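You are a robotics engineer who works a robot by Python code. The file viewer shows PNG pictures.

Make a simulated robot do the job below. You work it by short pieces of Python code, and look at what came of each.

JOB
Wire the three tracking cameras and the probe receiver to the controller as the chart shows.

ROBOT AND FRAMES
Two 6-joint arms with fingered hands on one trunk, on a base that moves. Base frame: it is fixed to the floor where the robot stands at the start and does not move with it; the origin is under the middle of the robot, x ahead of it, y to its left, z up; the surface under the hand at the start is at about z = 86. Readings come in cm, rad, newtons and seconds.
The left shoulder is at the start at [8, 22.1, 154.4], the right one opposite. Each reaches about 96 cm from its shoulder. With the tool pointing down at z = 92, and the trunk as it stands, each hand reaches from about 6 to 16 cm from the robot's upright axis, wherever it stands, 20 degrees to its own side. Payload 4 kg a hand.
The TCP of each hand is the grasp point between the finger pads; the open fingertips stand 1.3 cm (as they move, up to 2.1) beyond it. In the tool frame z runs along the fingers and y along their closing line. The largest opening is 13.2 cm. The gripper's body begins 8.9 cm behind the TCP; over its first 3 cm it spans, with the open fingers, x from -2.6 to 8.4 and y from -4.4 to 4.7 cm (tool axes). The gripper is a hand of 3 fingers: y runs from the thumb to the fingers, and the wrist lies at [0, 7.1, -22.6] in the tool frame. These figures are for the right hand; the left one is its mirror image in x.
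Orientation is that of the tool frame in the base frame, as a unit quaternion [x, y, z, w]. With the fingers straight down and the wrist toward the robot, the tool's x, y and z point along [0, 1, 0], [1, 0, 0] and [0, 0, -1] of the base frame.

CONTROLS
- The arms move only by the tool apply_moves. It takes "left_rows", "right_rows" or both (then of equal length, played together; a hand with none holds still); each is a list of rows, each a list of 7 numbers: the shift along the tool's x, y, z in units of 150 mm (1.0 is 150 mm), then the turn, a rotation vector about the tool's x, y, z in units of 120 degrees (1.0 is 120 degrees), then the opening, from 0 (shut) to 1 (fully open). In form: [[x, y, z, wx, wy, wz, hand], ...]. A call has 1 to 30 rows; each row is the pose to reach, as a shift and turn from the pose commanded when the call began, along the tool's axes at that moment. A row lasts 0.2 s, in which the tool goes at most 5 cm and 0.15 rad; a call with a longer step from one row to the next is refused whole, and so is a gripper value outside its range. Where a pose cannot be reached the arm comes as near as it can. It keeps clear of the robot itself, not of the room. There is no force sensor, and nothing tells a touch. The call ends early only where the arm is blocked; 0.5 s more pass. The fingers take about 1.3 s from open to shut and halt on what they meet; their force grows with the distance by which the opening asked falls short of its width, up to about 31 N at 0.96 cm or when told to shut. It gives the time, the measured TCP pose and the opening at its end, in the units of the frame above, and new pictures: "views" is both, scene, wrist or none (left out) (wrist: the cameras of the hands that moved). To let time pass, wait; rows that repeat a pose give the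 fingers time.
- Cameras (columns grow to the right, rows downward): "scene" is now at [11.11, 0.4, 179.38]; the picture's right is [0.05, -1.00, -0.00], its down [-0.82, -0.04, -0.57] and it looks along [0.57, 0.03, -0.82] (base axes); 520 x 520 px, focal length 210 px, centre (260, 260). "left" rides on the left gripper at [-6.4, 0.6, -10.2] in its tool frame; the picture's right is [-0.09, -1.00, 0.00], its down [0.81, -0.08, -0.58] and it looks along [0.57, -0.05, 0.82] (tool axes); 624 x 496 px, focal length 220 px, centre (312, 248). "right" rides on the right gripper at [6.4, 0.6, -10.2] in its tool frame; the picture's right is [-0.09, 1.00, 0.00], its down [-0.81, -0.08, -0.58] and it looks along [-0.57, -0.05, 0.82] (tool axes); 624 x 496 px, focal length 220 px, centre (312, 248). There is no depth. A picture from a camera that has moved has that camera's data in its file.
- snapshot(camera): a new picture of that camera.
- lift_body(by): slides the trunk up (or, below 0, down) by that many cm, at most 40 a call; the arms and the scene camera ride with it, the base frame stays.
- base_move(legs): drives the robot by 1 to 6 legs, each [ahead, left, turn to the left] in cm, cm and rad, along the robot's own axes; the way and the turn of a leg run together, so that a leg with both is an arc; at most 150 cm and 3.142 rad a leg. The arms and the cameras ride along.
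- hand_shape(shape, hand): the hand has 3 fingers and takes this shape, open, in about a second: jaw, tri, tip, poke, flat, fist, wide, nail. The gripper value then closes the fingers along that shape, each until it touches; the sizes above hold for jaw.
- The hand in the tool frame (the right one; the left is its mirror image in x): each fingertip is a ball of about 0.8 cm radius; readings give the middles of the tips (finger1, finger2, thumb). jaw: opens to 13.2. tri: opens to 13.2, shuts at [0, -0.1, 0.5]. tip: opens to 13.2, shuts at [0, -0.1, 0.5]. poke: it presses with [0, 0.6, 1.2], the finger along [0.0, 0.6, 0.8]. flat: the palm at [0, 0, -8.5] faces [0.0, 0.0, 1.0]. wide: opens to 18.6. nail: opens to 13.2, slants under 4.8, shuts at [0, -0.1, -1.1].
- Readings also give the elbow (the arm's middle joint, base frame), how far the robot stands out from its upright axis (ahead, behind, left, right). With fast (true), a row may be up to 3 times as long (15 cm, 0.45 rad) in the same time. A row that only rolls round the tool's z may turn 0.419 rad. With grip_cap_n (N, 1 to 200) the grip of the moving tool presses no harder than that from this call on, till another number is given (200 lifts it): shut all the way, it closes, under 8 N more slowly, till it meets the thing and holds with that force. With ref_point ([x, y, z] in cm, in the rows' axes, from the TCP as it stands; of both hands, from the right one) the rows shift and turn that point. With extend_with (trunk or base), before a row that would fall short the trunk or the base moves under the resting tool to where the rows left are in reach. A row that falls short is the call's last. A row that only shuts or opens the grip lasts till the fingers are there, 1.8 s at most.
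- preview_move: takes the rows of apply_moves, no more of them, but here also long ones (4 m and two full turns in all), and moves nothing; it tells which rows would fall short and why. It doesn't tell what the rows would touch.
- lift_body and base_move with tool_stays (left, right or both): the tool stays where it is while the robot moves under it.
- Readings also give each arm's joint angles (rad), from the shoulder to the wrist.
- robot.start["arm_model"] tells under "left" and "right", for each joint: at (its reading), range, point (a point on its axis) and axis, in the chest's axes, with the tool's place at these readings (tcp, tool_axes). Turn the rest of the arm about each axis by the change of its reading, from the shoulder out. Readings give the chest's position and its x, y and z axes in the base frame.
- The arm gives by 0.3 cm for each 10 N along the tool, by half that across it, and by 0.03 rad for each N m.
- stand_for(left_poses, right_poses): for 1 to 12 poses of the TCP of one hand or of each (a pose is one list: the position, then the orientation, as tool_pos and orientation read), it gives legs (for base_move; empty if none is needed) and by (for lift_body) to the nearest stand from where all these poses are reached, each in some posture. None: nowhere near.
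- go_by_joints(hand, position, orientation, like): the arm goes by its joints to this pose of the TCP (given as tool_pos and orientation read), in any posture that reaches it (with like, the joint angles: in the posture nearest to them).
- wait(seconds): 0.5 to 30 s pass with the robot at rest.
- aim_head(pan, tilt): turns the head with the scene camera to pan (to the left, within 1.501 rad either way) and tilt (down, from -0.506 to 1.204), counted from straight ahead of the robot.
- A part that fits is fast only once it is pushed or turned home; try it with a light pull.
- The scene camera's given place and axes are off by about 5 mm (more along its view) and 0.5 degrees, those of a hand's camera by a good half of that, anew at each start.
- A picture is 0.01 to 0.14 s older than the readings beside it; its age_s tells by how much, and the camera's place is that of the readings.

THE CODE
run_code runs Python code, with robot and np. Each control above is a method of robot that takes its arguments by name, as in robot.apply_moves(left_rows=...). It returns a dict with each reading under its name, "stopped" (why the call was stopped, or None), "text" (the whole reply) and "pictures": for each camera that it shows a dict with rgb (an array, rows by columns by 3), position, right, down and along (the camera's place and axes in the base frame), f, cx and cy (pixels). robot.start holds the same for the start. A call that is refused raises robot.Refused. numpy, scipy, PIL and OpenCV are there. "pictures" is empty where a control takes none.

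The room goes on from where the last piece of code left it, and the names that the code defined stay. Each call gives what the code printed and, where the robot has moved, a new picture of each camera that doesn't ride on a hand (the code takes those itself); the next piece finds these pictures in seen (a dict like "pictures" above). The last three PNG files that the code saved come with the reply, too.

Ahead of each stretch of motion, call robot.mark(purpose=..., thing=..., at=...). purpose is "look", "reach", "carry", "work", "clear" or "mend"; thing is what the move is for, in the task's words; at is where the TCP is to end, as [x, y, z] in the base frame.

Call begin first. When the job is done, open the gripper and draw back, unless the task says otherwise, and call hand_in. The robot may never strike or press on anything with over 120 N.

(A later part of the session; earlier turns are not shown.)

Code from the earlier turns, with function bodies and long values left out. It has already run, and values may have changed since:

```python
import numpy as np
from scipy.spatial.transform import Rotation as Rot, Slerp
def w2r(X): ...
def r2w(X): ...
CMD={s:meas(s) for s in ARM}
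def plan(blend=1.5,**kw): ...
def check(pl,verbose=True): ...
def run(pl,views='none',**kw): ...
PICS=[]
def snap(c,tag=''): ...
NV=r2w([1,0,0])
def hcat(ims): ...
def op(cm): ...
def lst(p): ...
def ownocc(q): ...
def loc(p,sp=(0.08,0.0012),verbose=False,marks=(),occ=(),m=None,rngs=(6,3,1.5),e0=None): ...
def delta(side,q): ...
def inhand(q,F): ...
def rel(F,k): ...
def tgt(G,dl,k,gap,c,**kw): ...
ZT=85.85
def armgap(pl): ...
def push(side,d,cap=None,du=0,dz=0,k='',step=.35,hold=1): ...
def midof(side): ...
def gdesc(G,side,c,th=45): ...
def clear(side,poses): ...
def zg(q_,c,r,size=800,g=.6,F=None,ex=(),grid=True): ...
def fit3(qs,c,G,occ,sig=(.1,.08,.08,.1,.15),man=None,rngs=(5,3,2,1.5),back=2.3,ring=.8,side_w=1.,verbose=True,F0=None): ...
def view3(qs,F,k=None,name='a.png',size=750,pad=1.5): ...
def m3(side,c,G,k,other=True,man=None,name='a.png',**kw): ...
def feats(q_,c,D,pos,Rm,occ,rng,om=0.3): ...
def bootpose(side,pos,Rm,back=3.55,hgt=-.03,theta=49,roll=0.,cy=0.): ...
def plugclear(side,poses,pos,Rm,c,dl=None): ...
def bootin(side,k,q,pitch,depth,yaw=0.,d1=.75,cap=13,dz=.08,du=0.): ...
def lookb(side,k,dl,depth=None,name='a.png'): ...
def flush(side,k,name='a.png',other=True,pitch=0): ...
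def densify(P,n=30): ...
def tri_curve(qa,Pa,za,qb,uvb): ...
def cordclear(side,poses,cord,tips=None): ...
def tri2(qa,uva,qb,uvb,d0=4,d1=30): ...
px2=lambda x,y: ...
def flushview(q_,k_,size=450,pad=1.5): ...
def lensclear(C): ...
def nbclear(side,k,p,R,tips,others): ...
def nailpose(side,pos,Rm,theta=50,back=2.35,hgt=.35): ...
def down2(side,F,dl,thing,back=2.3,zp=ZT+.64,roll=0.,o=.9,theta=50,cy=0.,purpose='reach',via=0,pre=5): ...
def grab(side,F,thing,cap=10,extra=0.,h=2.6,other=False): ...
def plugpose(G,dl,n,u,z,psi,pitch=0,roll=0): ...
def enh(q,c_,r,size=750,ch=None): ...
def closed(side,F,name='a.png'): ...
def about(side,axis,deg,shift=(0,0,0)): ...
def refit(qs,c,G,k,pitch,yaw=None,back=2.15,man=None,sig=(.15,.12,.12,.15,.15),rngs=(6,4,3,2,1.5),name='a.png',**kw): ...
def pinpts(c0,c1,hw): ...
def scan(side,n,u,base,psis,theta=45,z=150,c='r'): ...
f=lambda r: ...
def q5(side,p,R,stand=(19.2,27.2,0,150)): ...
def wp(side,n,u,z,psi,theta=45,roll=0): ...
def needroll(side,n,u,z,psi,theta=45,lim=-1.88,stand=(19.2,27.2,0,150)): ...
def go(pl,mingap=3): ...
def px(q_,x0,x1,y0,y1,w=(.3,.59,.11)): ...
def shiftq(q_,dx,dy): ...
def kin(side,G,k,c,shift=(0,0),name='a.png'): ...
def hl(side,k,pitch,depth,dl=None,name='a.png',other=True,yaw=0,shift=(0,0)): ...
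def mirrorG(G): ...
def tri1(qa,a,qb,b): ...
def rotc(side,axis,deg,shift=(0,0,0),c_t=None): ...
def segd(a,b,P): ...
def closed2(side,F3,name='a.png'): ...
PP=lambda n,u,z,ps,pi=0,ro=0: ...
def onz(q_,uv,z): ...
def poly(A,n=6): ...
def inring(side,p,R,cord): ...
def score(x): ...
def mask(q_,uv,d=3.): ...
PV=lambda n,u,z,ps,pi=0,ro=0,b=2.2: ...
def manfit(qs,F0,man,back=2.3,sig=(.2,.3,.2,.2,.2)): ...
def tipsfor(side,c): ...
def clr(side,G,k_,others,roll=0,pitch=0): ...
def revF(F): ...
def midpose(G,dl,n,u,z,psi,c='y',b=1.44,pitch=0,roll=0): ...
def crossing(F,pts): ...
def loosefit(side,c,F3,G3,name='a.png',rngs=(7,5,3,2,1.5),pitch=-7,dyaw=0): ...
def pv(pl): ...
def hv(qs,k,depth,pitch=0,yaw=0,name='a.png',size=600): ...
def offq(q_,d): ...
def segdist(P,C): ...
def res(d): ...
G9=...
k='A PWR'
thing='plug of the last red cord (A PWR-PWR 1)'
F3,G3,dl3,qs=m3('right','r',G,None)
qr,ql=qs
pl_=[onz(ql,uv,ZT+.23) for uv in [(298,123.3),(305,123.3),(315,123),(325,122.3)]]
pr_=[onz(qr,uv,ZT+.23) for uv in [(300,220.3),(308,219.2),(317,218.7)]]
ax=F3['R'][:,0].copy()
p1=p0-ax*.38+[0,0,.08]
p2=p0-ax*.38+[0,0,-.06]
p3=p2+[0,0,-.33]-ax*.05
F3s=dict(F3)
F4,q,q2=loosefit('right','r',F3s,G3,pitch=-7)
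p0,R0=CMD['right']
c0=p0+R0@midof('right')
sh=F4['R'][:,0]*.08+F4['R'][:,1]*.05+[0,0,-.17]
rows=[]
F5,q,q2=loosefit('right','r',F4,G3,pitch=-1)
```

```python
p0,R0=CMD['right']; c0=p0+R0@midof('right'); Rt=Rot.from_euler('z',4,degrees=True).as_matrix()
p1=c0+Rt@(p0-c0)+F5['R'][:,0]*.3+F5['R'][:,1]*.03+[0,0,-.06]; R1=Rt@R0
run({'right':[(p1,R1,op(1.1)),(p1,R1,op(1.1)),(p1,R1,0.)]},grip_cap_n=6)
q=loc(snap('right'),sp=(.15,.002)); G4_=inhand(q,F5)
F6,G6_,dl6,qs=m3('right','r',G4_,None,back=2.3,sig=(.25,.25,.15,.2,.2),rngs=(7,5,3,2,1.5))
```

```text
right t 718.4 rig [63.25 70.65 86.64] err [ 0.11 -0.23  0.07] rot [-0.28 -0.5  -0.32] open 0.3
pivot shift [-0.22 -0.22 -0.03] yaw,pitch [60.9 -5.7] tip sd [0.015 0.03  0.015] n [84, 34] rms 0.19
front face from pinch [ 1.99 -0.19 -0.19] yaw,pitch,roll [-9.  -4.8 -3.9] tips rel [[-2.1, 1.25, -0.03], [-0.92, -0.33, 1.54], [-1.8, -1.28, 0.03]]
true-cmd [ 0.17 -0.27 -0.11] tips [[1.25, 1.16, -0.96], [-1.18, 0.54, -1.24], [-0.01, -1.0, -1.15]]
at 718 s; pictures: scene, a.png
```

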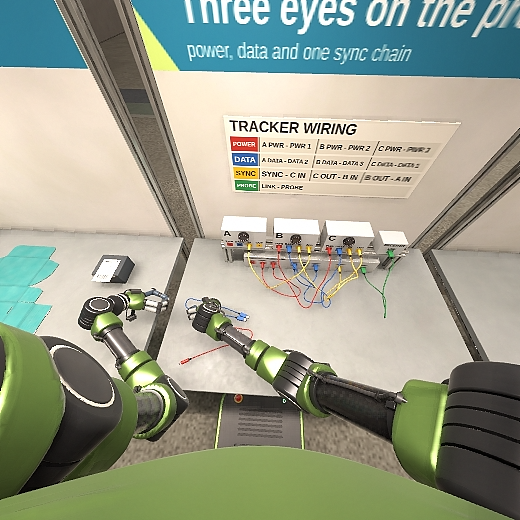

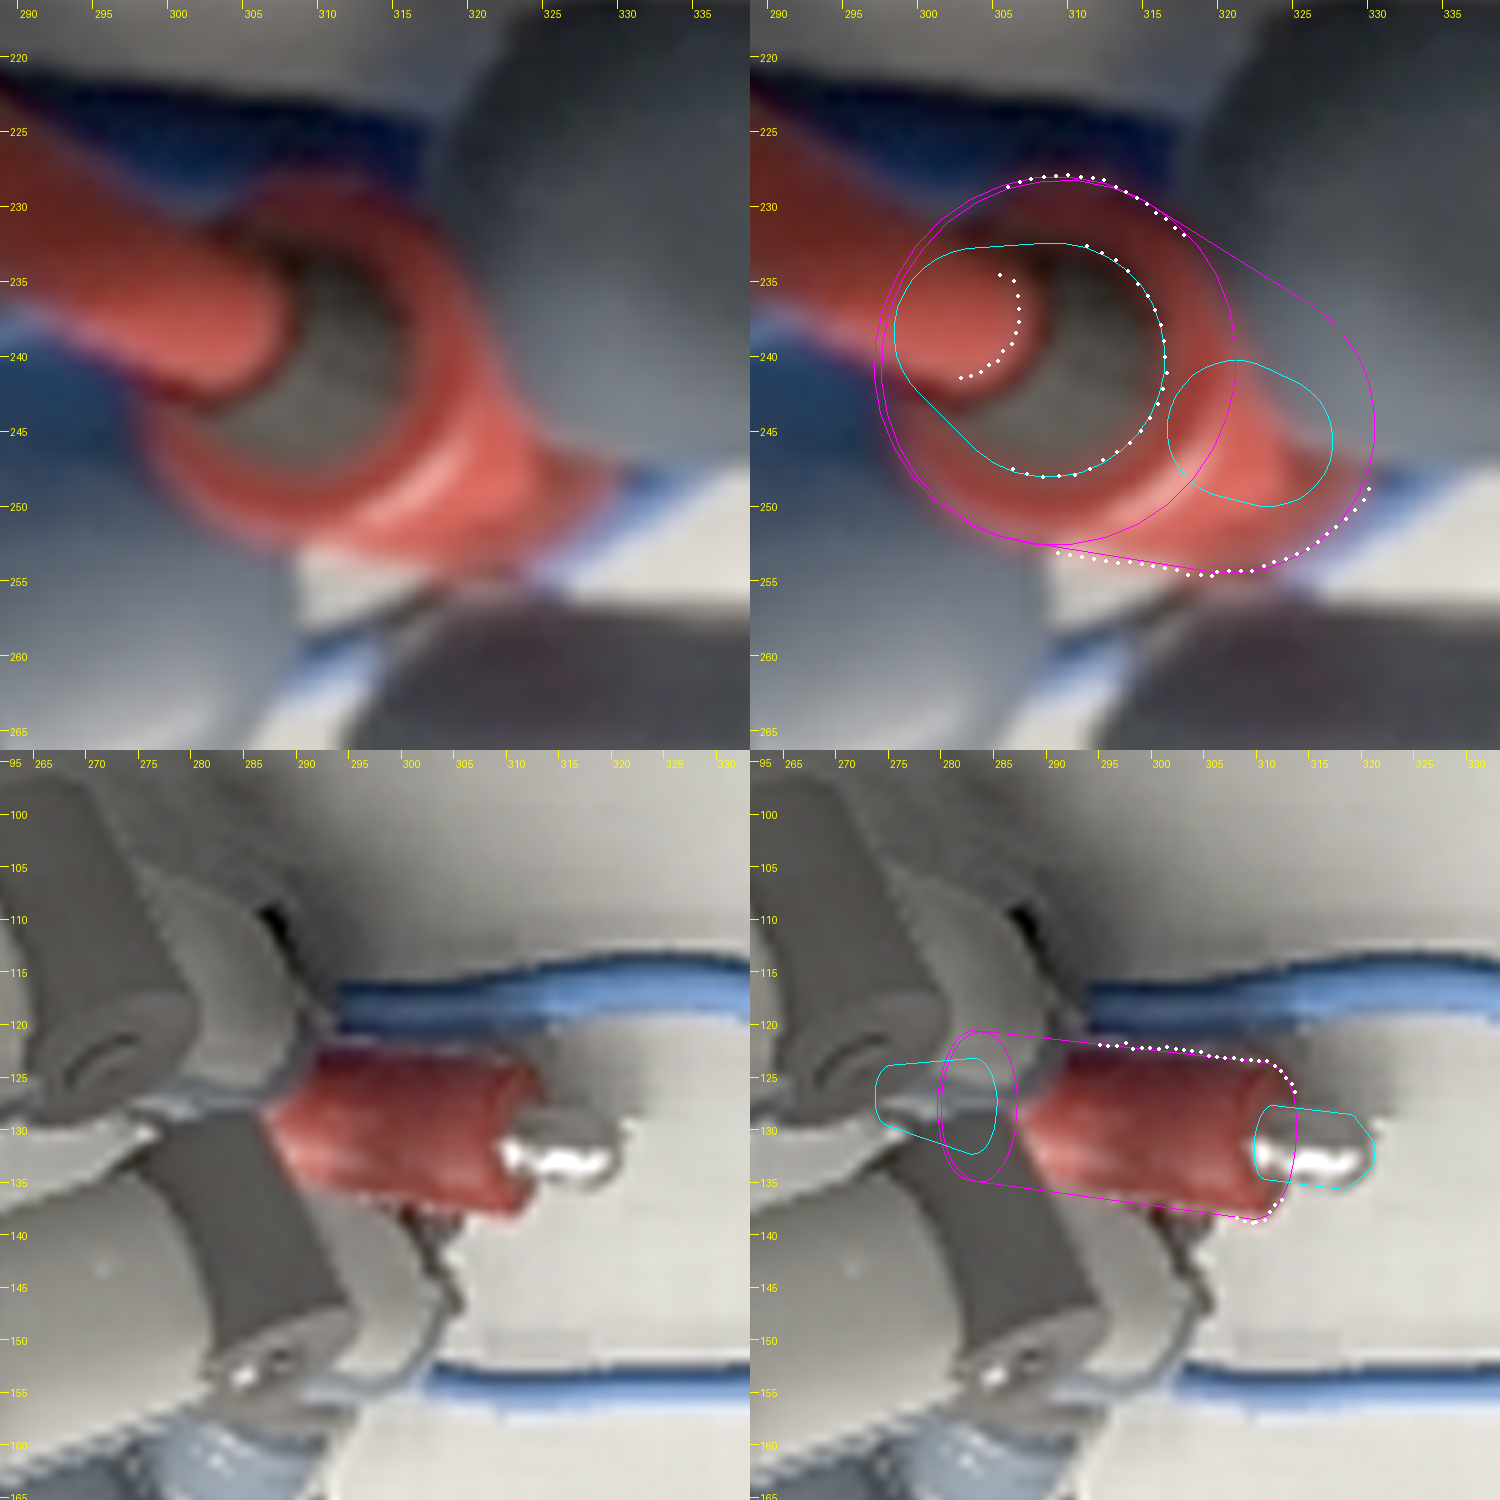

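```python
G=G6_
for roll in (-30,-15,0,15,30):
    print(roll,clr('right',G,'A PWR',['A IN'],roll))
print('G9',gdesc(G9,'right','y'),clr('right',G9,'A IN',[],35))
```

```text
-30 ({'A IN': [4.41, 4.31]}, 0.0, 2.75)
-15 ({'A IN': [3.2, 3.03]}, 0.0, 2.96)
0 ({'A IN': [2.3, 2.04]}, 0.0, 3.47)
15 ({'A IN': [2.07, 1.69]}, 0.0, 4.16)
30 ({'A IN': [2.61, 1.77]}, 0.0, 2.88)
G9 ('front face from pinch', array([ 2.26, -0.16, -0.12]), 'yaw,pitch,roll', array([-9.7, -0.8, -3.8])) ({}, 0.08, 0.12)
at 718 s; pictures: none, as the robot has not moved
```

```python
dl0=(r2w([.05,-.1,0.]),dl6[1]); p0,R0=CMD['right']
pe,Re=tgt(G,dl0,k,3.0,'r')
wR=[(p0+[0,0,1.2],R0,0.,.4),(*midpose(G,dl0,64,67,ZT+9,45,'r',b=2),0.,1),(*midpose(G,dl0,70,61,103,15,'r',b=2),0.,1),(pe-NV*2.5,Re,0.,.9),(pe,Re,0.,.5)]
wL=[(*wp('left',66,81,103,-72,58),op(1.6),1),(*wp('left',76,77,109,-77,62),op(1.6),1),(*wp('left',78.5,73,108.5,-78,63),op(1.6),.8)]
pl=plan(blend=2,right=wR,left=wL); print(check(pl),armgap(pl),len(pl['right']),pv(pl))
print(clear('left',pl['left'][::3]))
```

```text
right rows 13 min margin [0.85 1.4  1.05 2.12 0.24 2.21] max step 0.12 end q [-0.82  0.55  0.    1.16 -0.74 -1.73 -0.22]
left rows 13 min margin [0.98 1.14 0.83 2.07 0.52 0.11] max step 0.05 end q [ 0.55  0.32  0.    1.58  0.78 -1.41 -2.55]
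True 6.3 13 every row is in reach
('max n', [66.5, 69.8, 75.9, 81.8, 83.6], 'min z', [9.51, 14.6, 19.17, 21.68, 21.47])
at 718 s; pictures: scene
```

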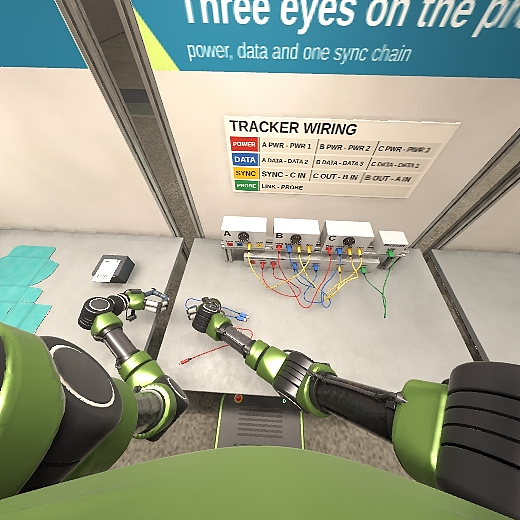

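```python
wR=[(p0+[0,0,1.2],R0,0.,.3),(*midpose(G,dl0,64,67,ZT+9,45,'r',b=2),0.,.8),(*midpose(G,dl0,70,61,103,15,'r',b=2),0.,.8),(pe-NV*2.5,Re,0.,.7),(pe,Re,0.,.4)]
pl=plan(blend=2,right=wR,left=wL); print(check(pl,False),armgap(pl),len(pl['right']))
robot.mark(purpose='carry',thing=thing+' to A PWR',at=lst(pe))
r=run(pl,grip_cap_n=8)
F7,G7_,dl,qs=m3('right','r',G,k)
```

```text
True 6.2 16
right t 722.1 rig [ 81.44  57.19 102.64] err [ 0.04 -0.15 -0.03] rot [-0.12 -0.13 -0.5 ] open 0.3
left t 722.1 rig [ 79.11  72.07 108.75] err [ 0.12 -0.1   0.12] rot [ 0.26 -0.37  0.06] open 1.54
pivot shift [ 0.05 -0.02 -0.03] yaw,pitch [0.5 1.7] tip sd [0.024 0.033 0.022] n [58, 22] rms 0.18
tip-socket [-2.97 -0.02  0.06] ypr [0.5 1.7 0. ] | if unmoved in hand [-3.02 -0.04 -0.02]
front face from pinch [ 2.04 -0.19 -0.14] yaw,pitch,roll [-8.2 -2.7 -3.9] tips rel [[-2.13, 1.27, 0.01], [-0.8, -0.14, 1.58], [-1.86, -1.26, 0.03]]
true-cmd [ 0.03 -0.14 -0.01] tips [[1.25, 1.16, -0.96], [-1.21, 0.78, -1.18], [-0.01, -1.0, -1.15]]
at 722 s; pictures: scene, a.png
```

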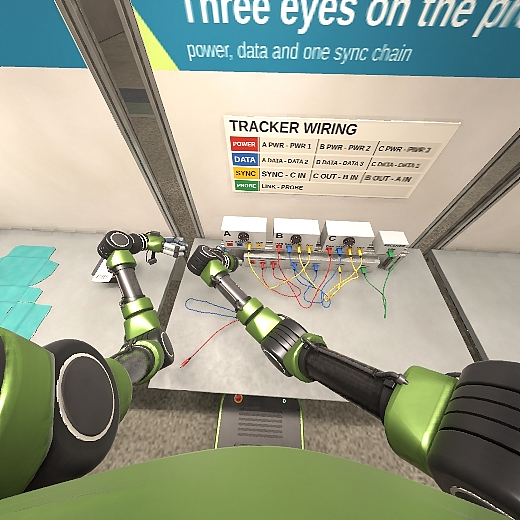

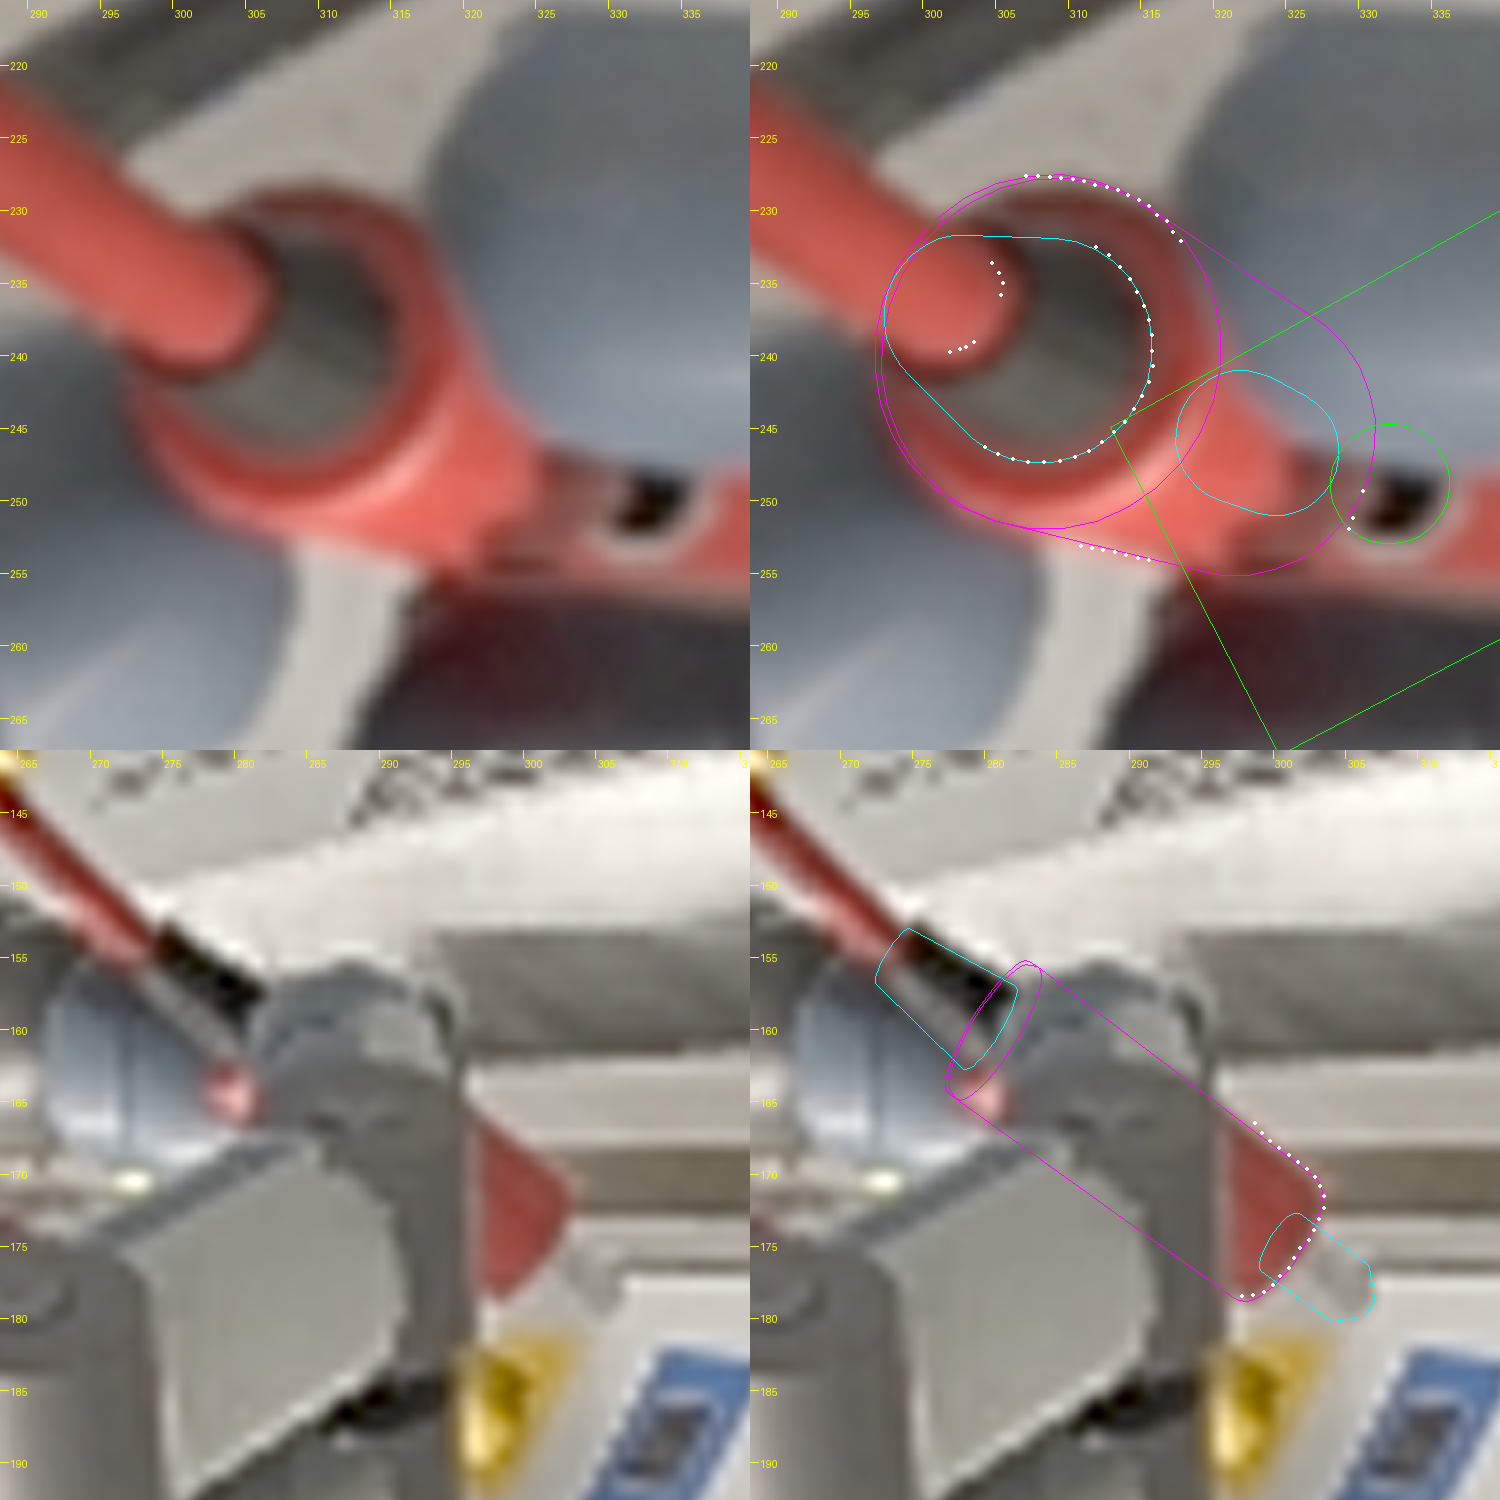

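```python
G=G7_; p0,R0=CMD['right']; pe,Re=tgt(G,dl,k,.5,'r')
robot.mark(purpose='carry',thing=thing+' to A PWR',at=lst(pe))
run(plan(right=[(pe,Re,0.,.25)]))
F,dl,qs=kin('right',G,k,'r')
```

```text
right t 723.3 rig [ 83.84  57.24 102.84] err [-0.03 -0.14  0.17] rot [-0.07 -0.29 -0.28] open 0.3
tip-socket [-0.52 -0.02  0.14] ypr [0.1 0.1 0.1] true-cmd [ 0.01 -0.16  0.12] [[1.25, 1.16, -0.96], [-1.21, 0.78, -1.18], [-0.01, -1.0, -1.15]]
at 723 s; pictures: scene, a.png
```

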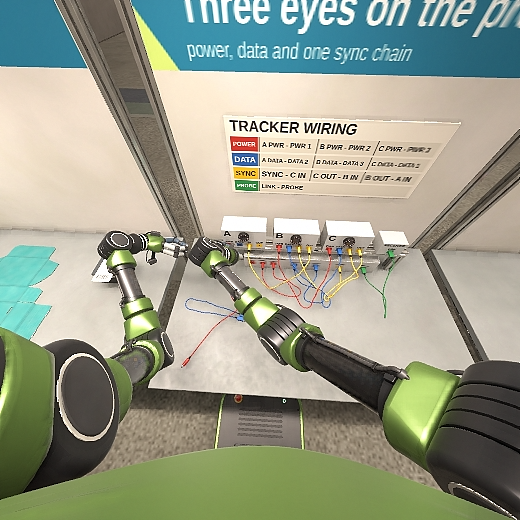

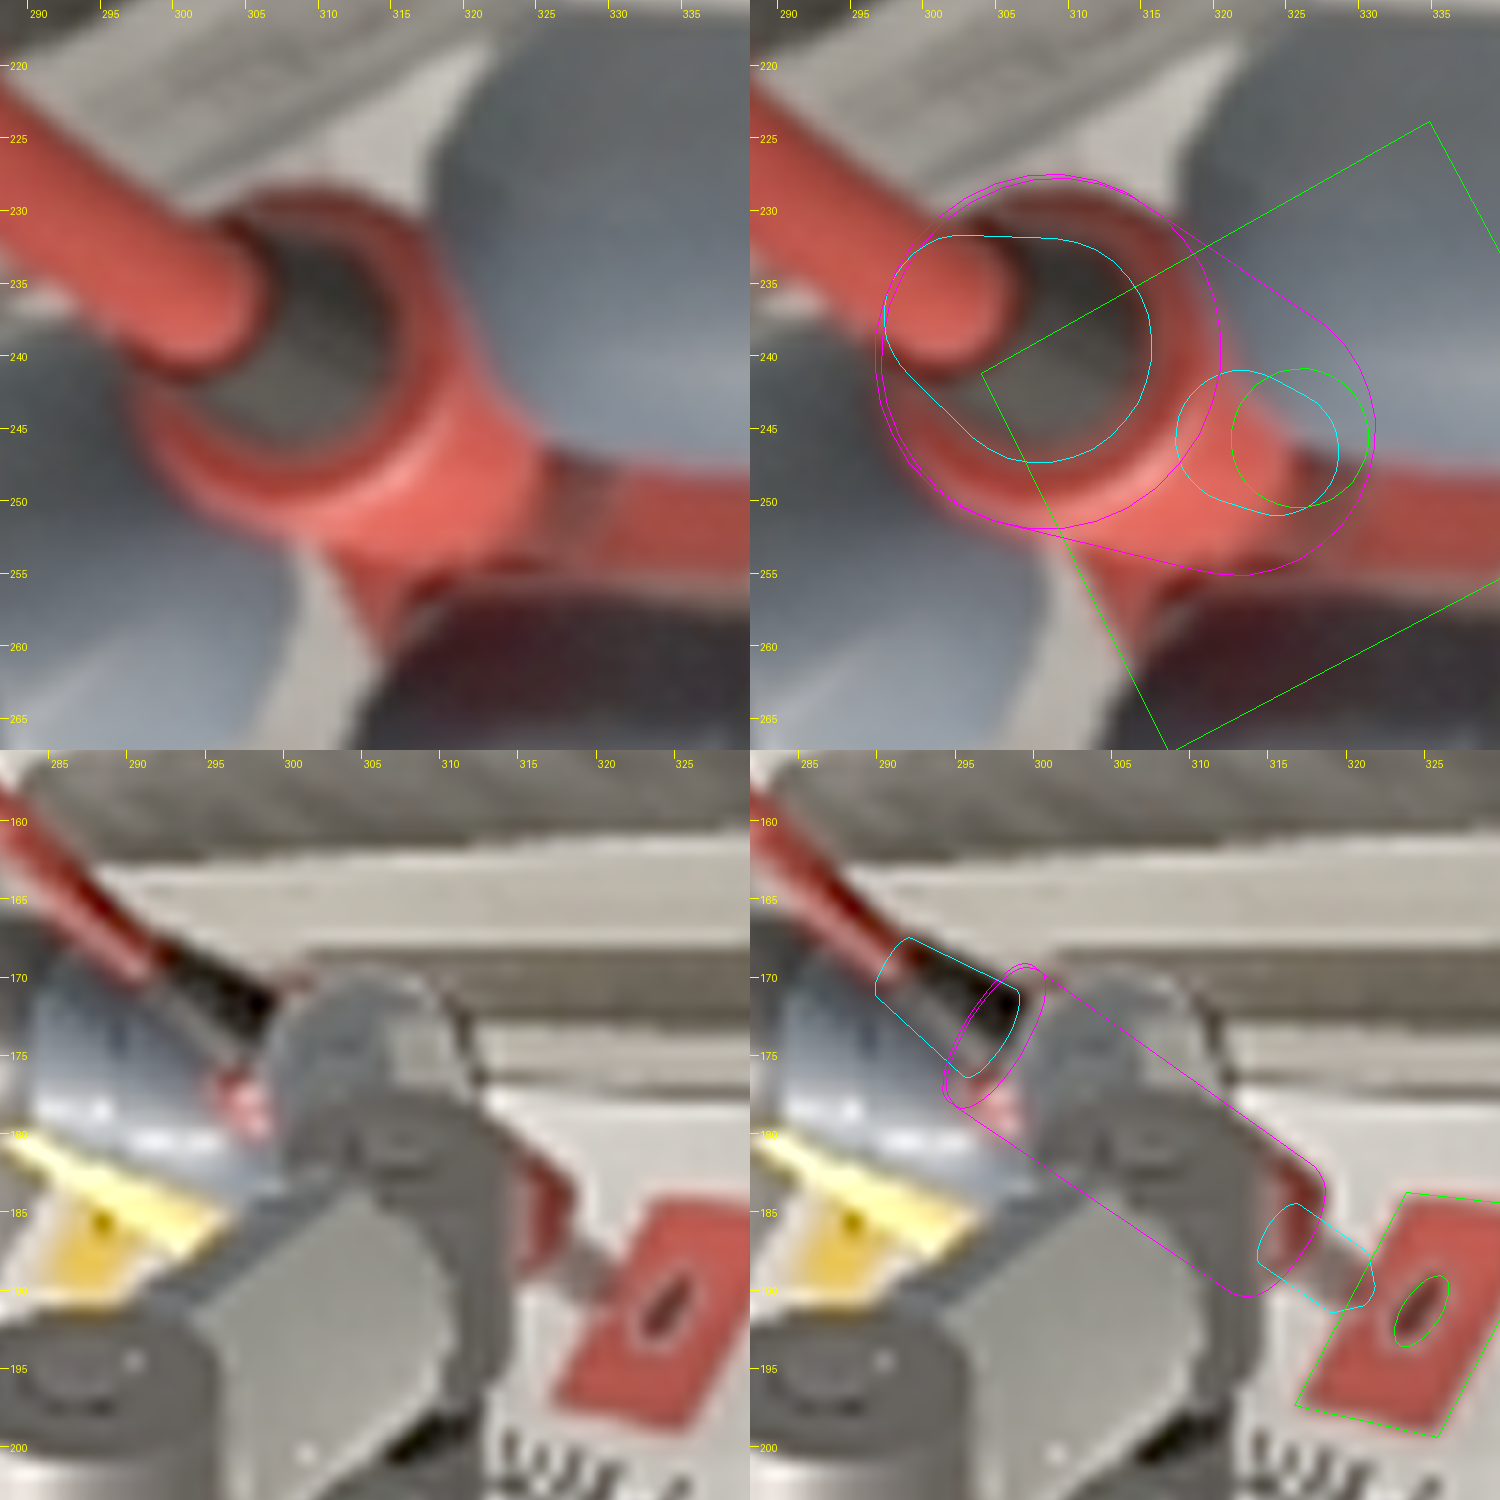

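```python
p0,R0=CMD['right']
robot.mark(purpose='work',thing='plug into A PWR: press home',at=lst(p0+r2w([1.0,.02,-.14])))
run({'right':[(p0+r2w([d,.02,-.14]),R0,0.) for d in (.15,.35,.65,1.0,1.0)]},grip_cap_n=10)
dl_=dl; F,d2,qs=kin('right',G,k,'r'); print('lag',w2r(d2[0]-dl[0]).round(2))
```

```text
right t 724.9 rig [ 84.67  57.29 102.62] err [-0.19 -0.11  0.09] rot [-0.18 -0.03 -0.27] open 0.29
tip-socket [ 0.28 -0.08 -0.06] ypr [0.2 0.  0. ] true-cmd [-0.19 -0.25  0.07] [[1.24, 1.1, -1.14], [-1.25, 0.46, -1.29], [0.0, -1.03, -1.35]]
lag [-0.2  -0.09 -0.05]
at 725 s; pictures: scene, a.png
```

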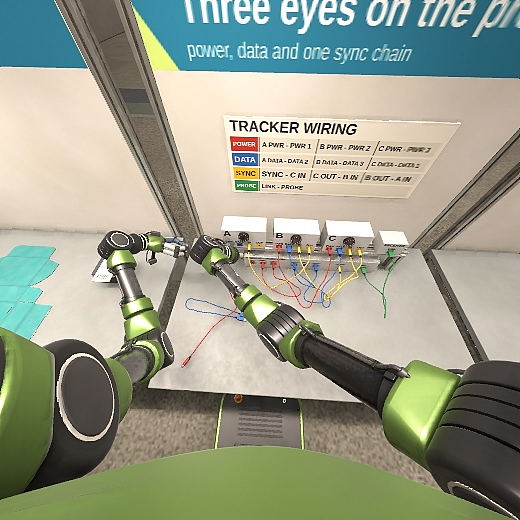

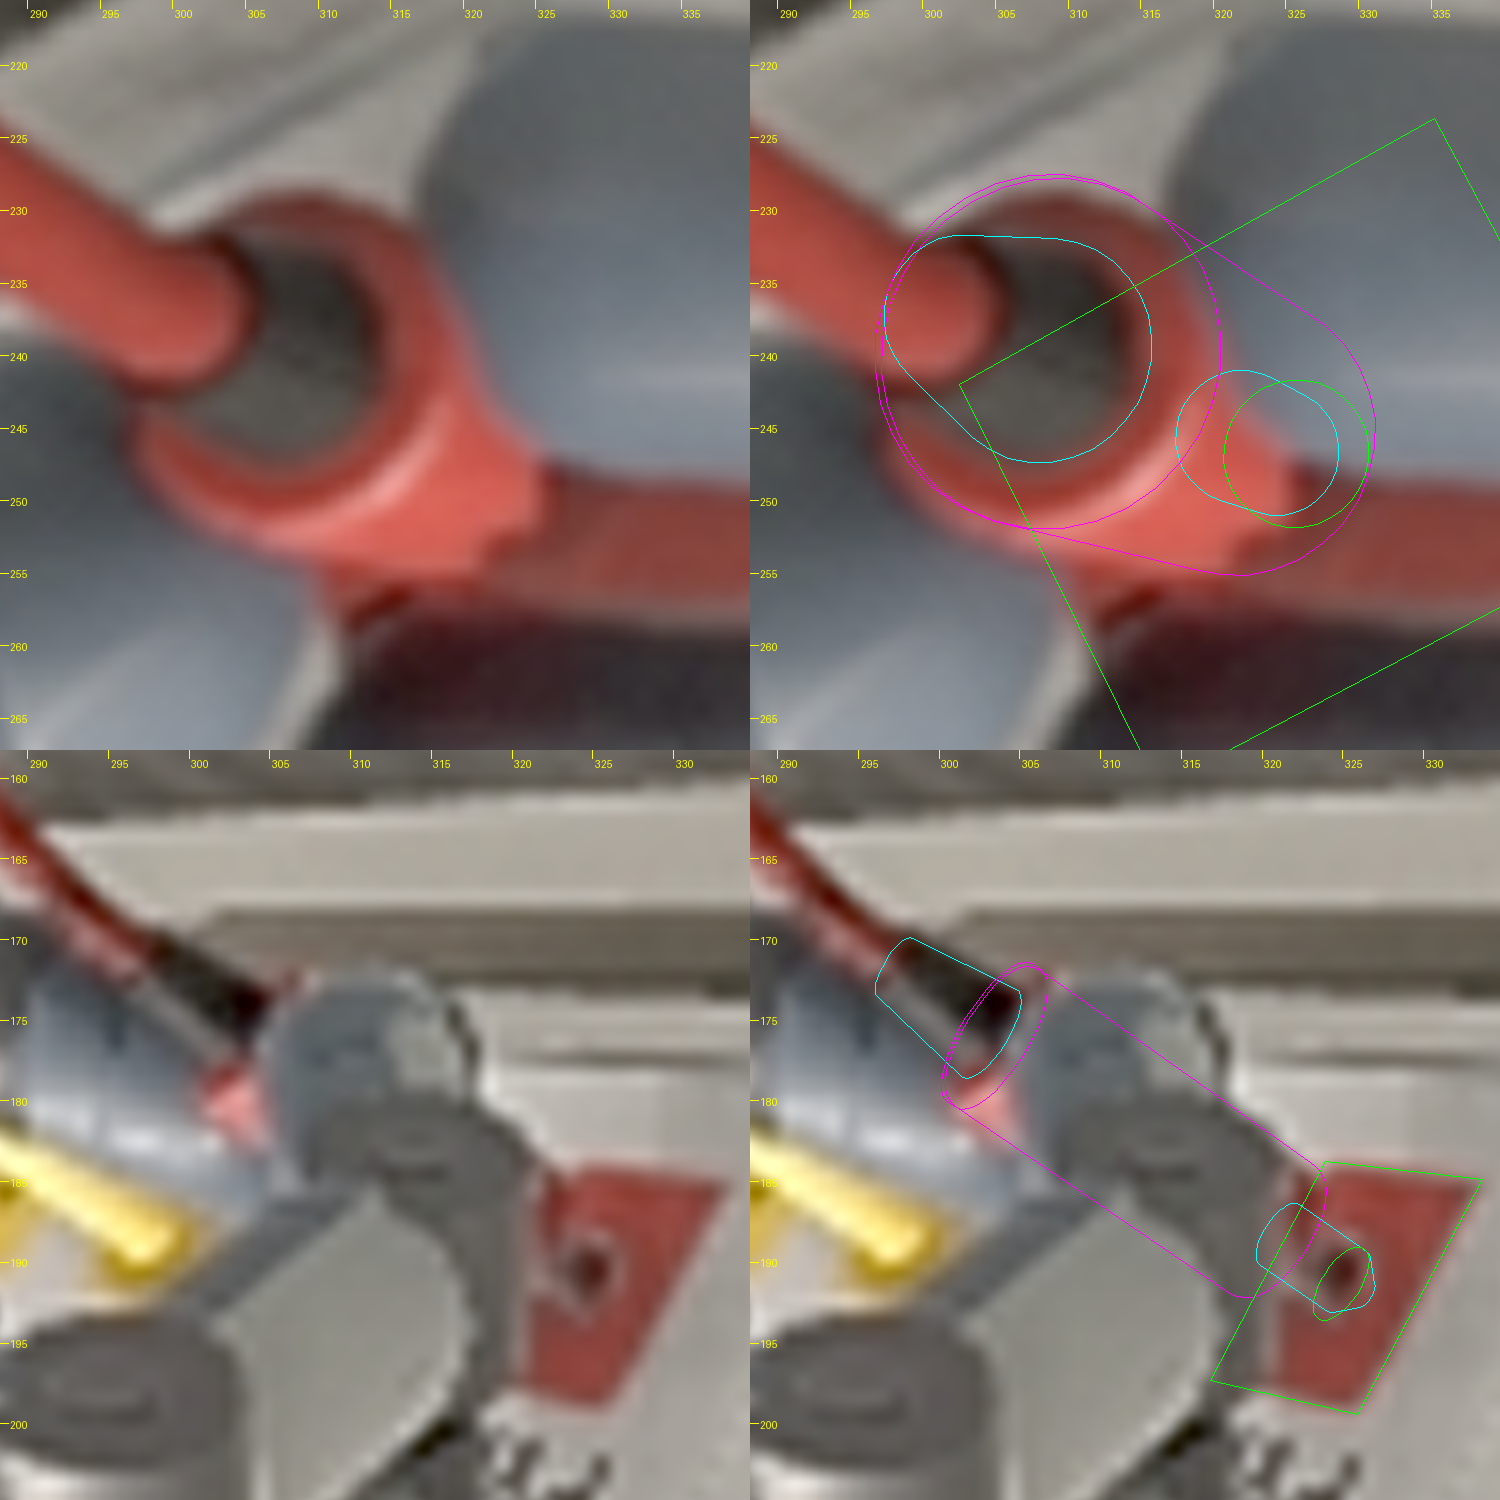

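```python
qr,ql=qs
im=zg(ql,np.array([322,189]),10,700)
im2=zg(PICS[ql['i']-2],np.array([322,189]),10,700)
hcat([im2,im]).save('a.png')
```

```text
at 725 s; pictures: a.png
```

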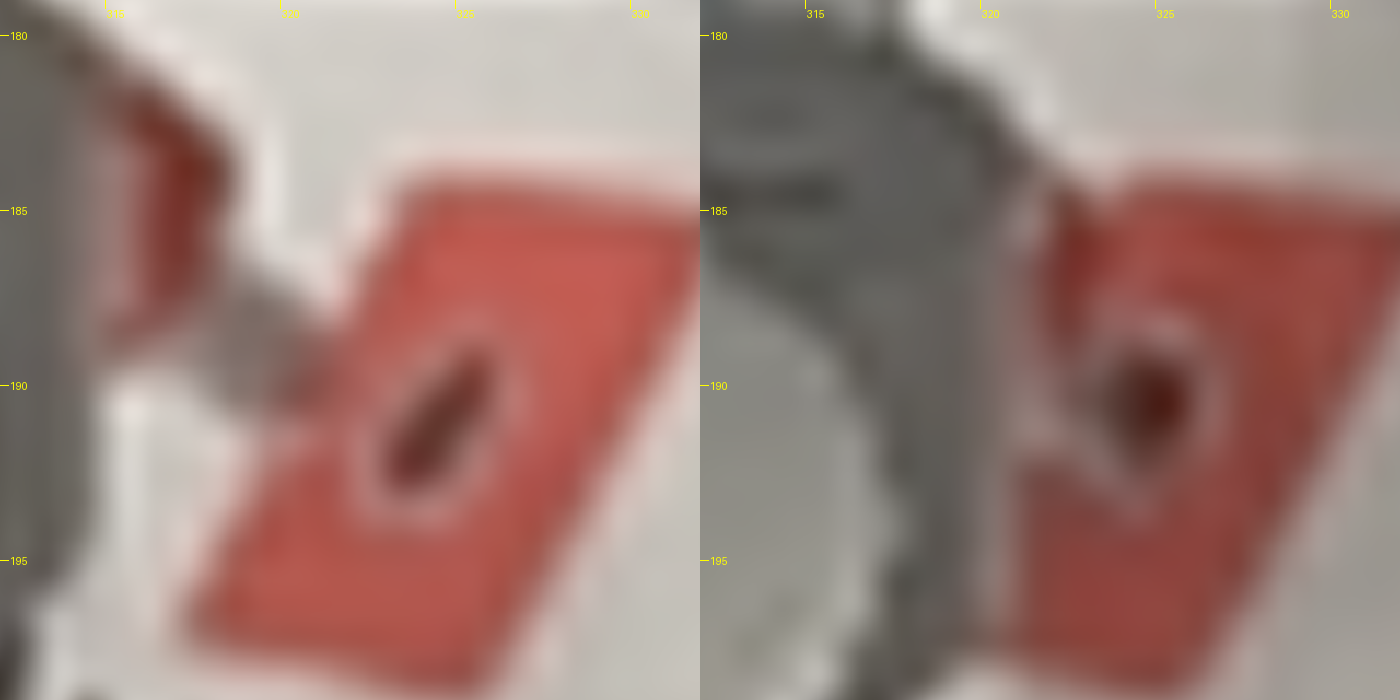

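```python
qr0=PICS[qr['i']-2]
import cv2
def gm(q_,g=.6): return (255*(q_['rgb']/255.)**g).astype(np.uint8)
hcat([zg(qr0,np.array([313,243]),22,750),zg(qr,np.array([313,243]),22,750)]).save('a.png')
oc=ownocc(qr)
Ff=fit3([qr,ql],'r',G,[oc,oc+ownocc(ql)],sig=(.2,.12,.12,.1,.15),rngs=(3,2,1.5)); print(*rel(Ff,k)); view3([qr,ql],Ff,k,'b.png')
```

```text
pivot shift [-0.14 -0.02  0.02] yaw,pitch [ 1.1 -0.5] tip sd [0.069 0.089 0.097] n [54, 1] rms 0.11
tip-socket [ 0.14 -0.05 -0.06] ypr [ 1.1 -0.5  0. ]
at 725 s; pictures: a.png, b.png
```

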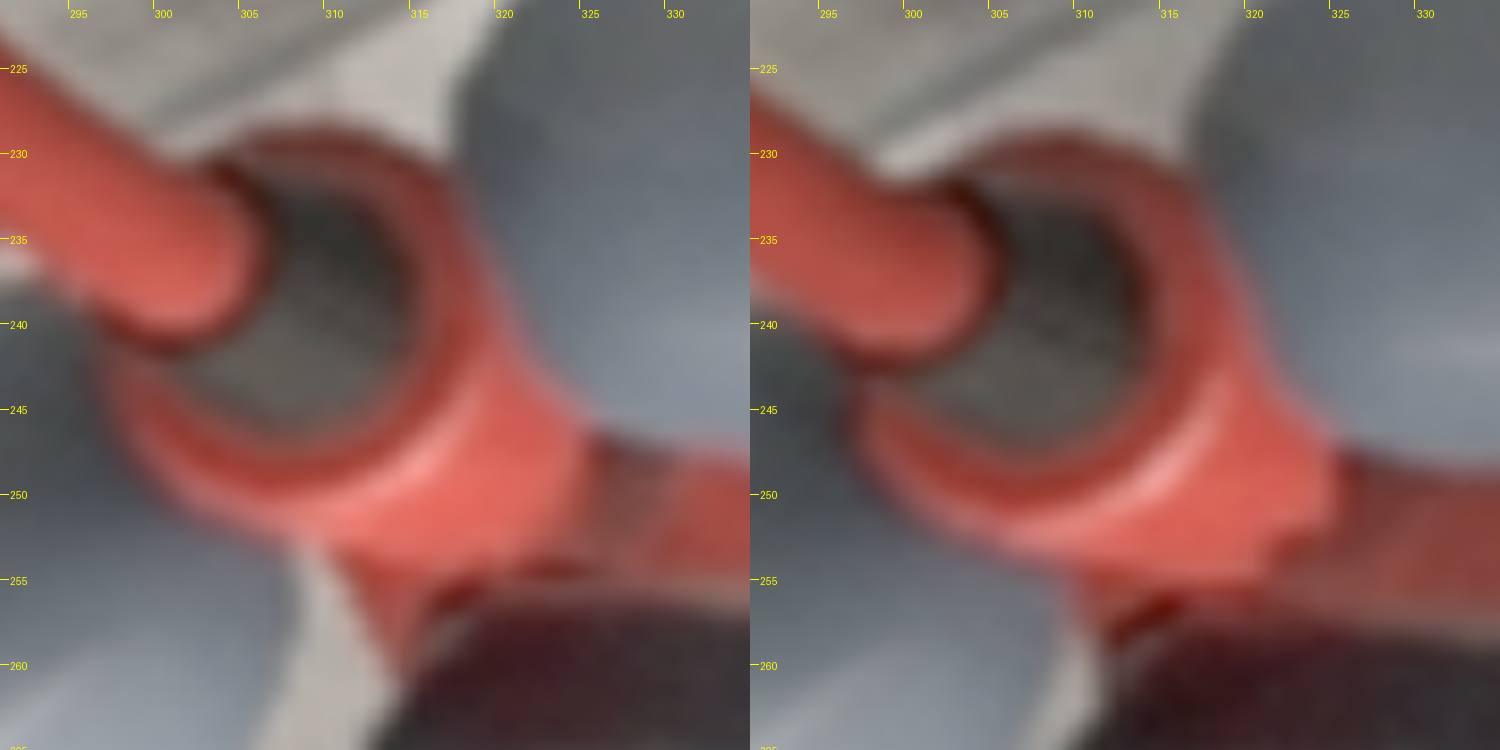

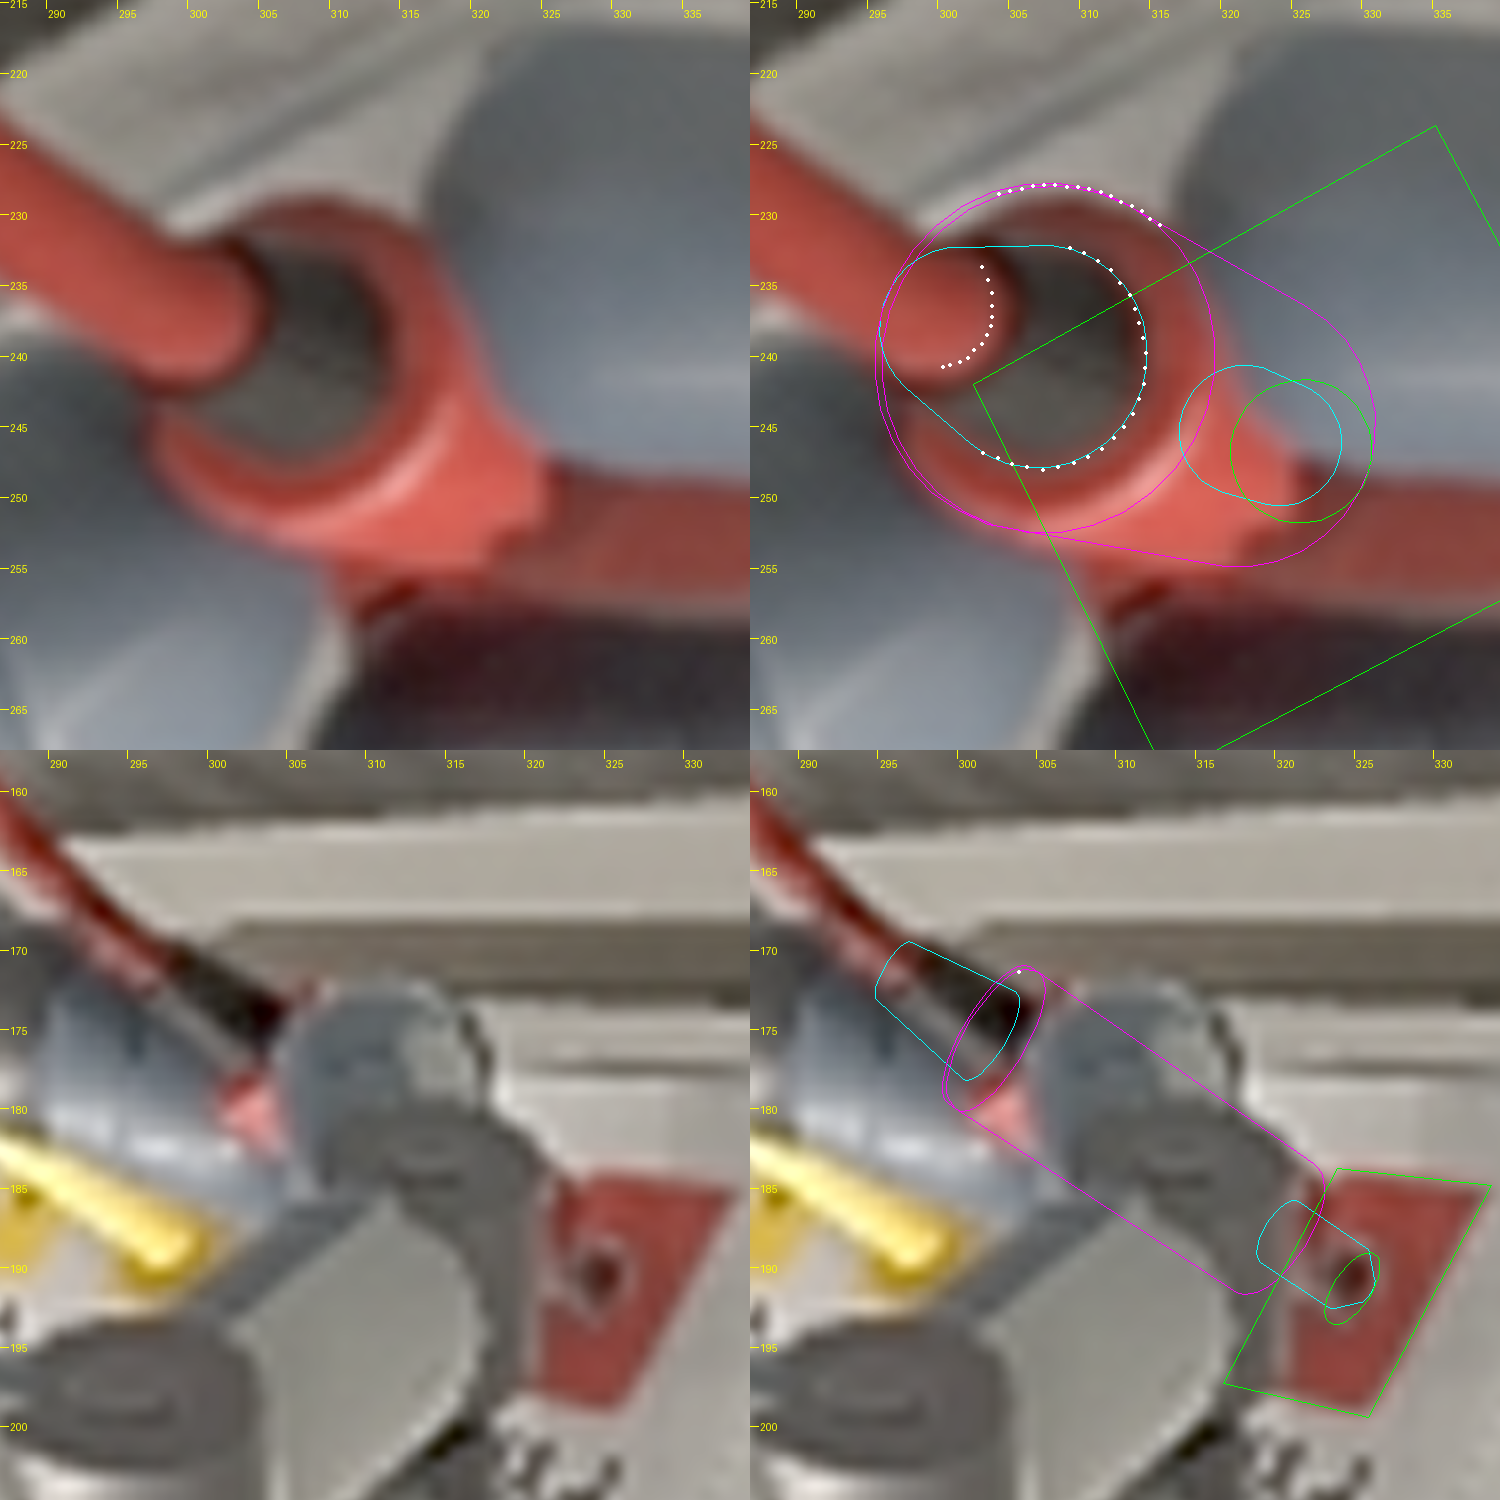

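```python
r=push('right',.4,cap=11,du=.06,dz=.03,k=k,step=.2)
qs=lookb('right',k,dl,depth=.5)
```

```text
right t 725.7 rig [ 84.89  57.23 102.76] err [-0.38 -0.23  0.2 ] rot [-0.18 -0.03 -0.27] open 0.27
lag [-0.37 -0.11 -0.03] tips [[1.24, 1.1, -1.14], [-1.17, 0.38, -1.26], [-0.02, -0.91, -1.29]] rel seated plug [[-2.27, 1.13, 0.1], [-0.96, -0.54, 1.45], [-1.92, -1.26, 0.16]]
at 726 s; pictures: scene, a.png
```

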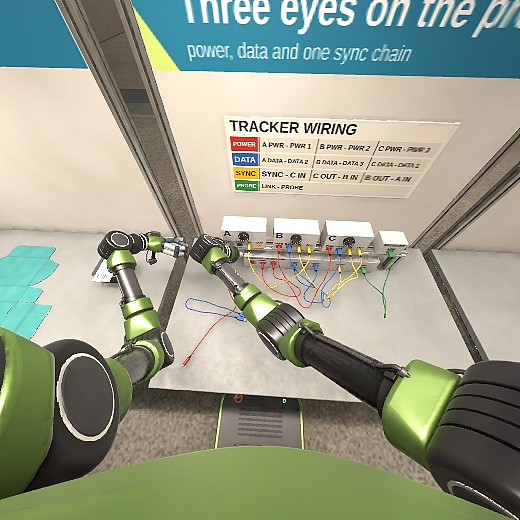

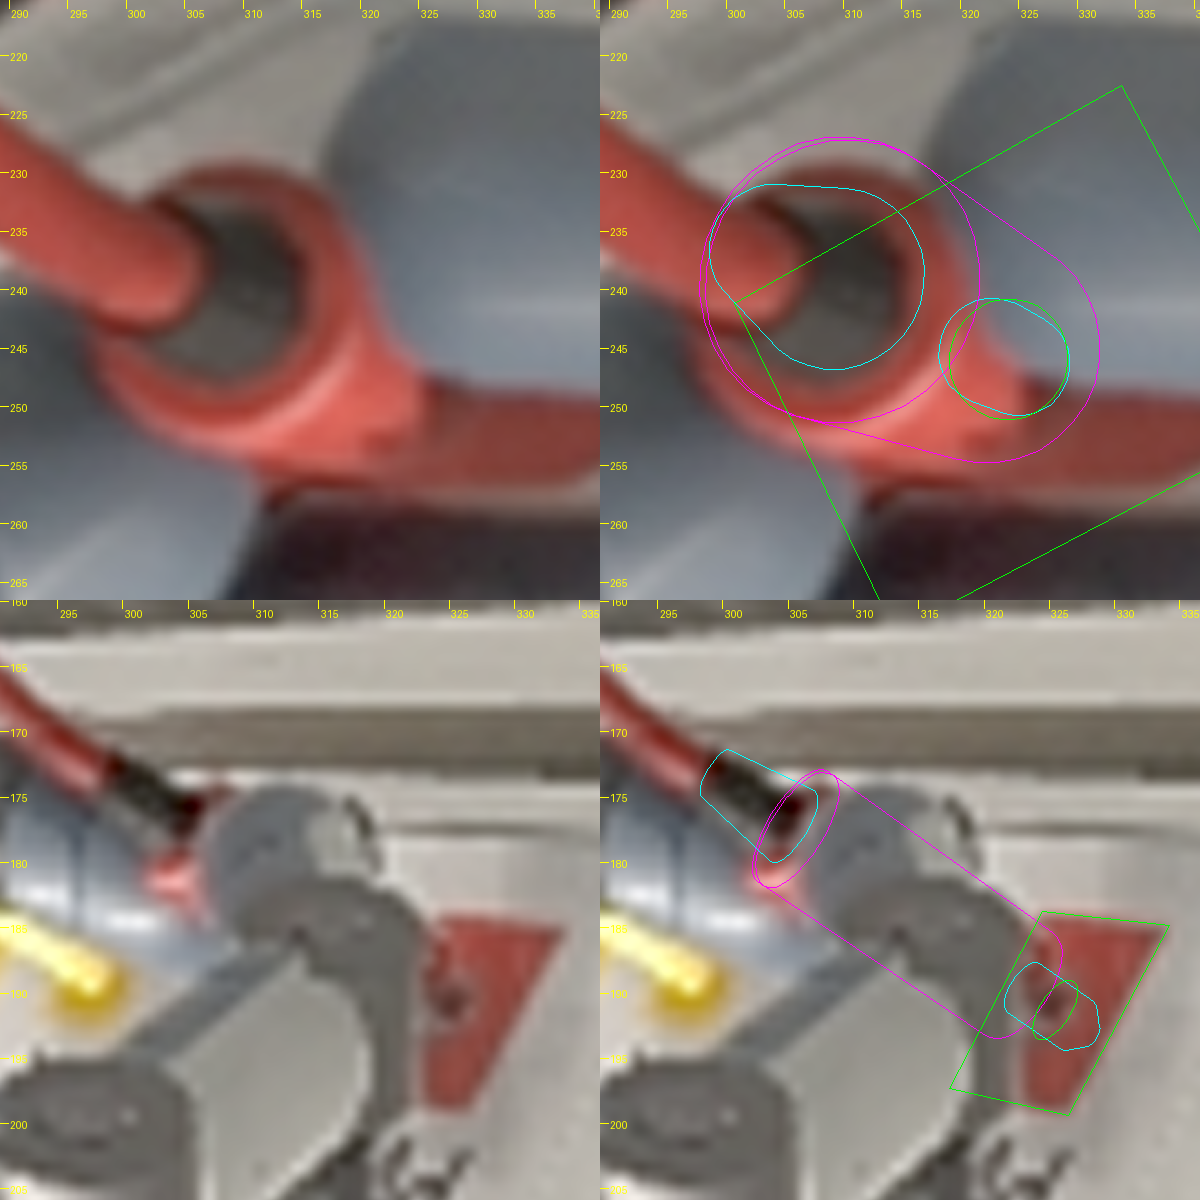

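```python
r=push('right',.6,cap=14,du=.06,dz=-.04,k=k,step=.2)
qs=lookb('right',k,dl)
```

```text
right t 726.8 rig [ 85.43  57.31 102.6 ] err [-0.44 -0.21  0.08] rot [-0.25 -0.01 -0.14] open 0.33
lag [-0.38 -0.1  -0.09] tips [[1.22, 1.1, -1.15], [-1.19, 0.25, -1.4], [-0.02, -0.83, -1.36]] rel seated plug [[-2.09, 1.19, 0.02], [-0.9, -0.61, 1.41], [-1.78, -1.12, 0.14]]
at 727 s; pictures: scene, a.png
```

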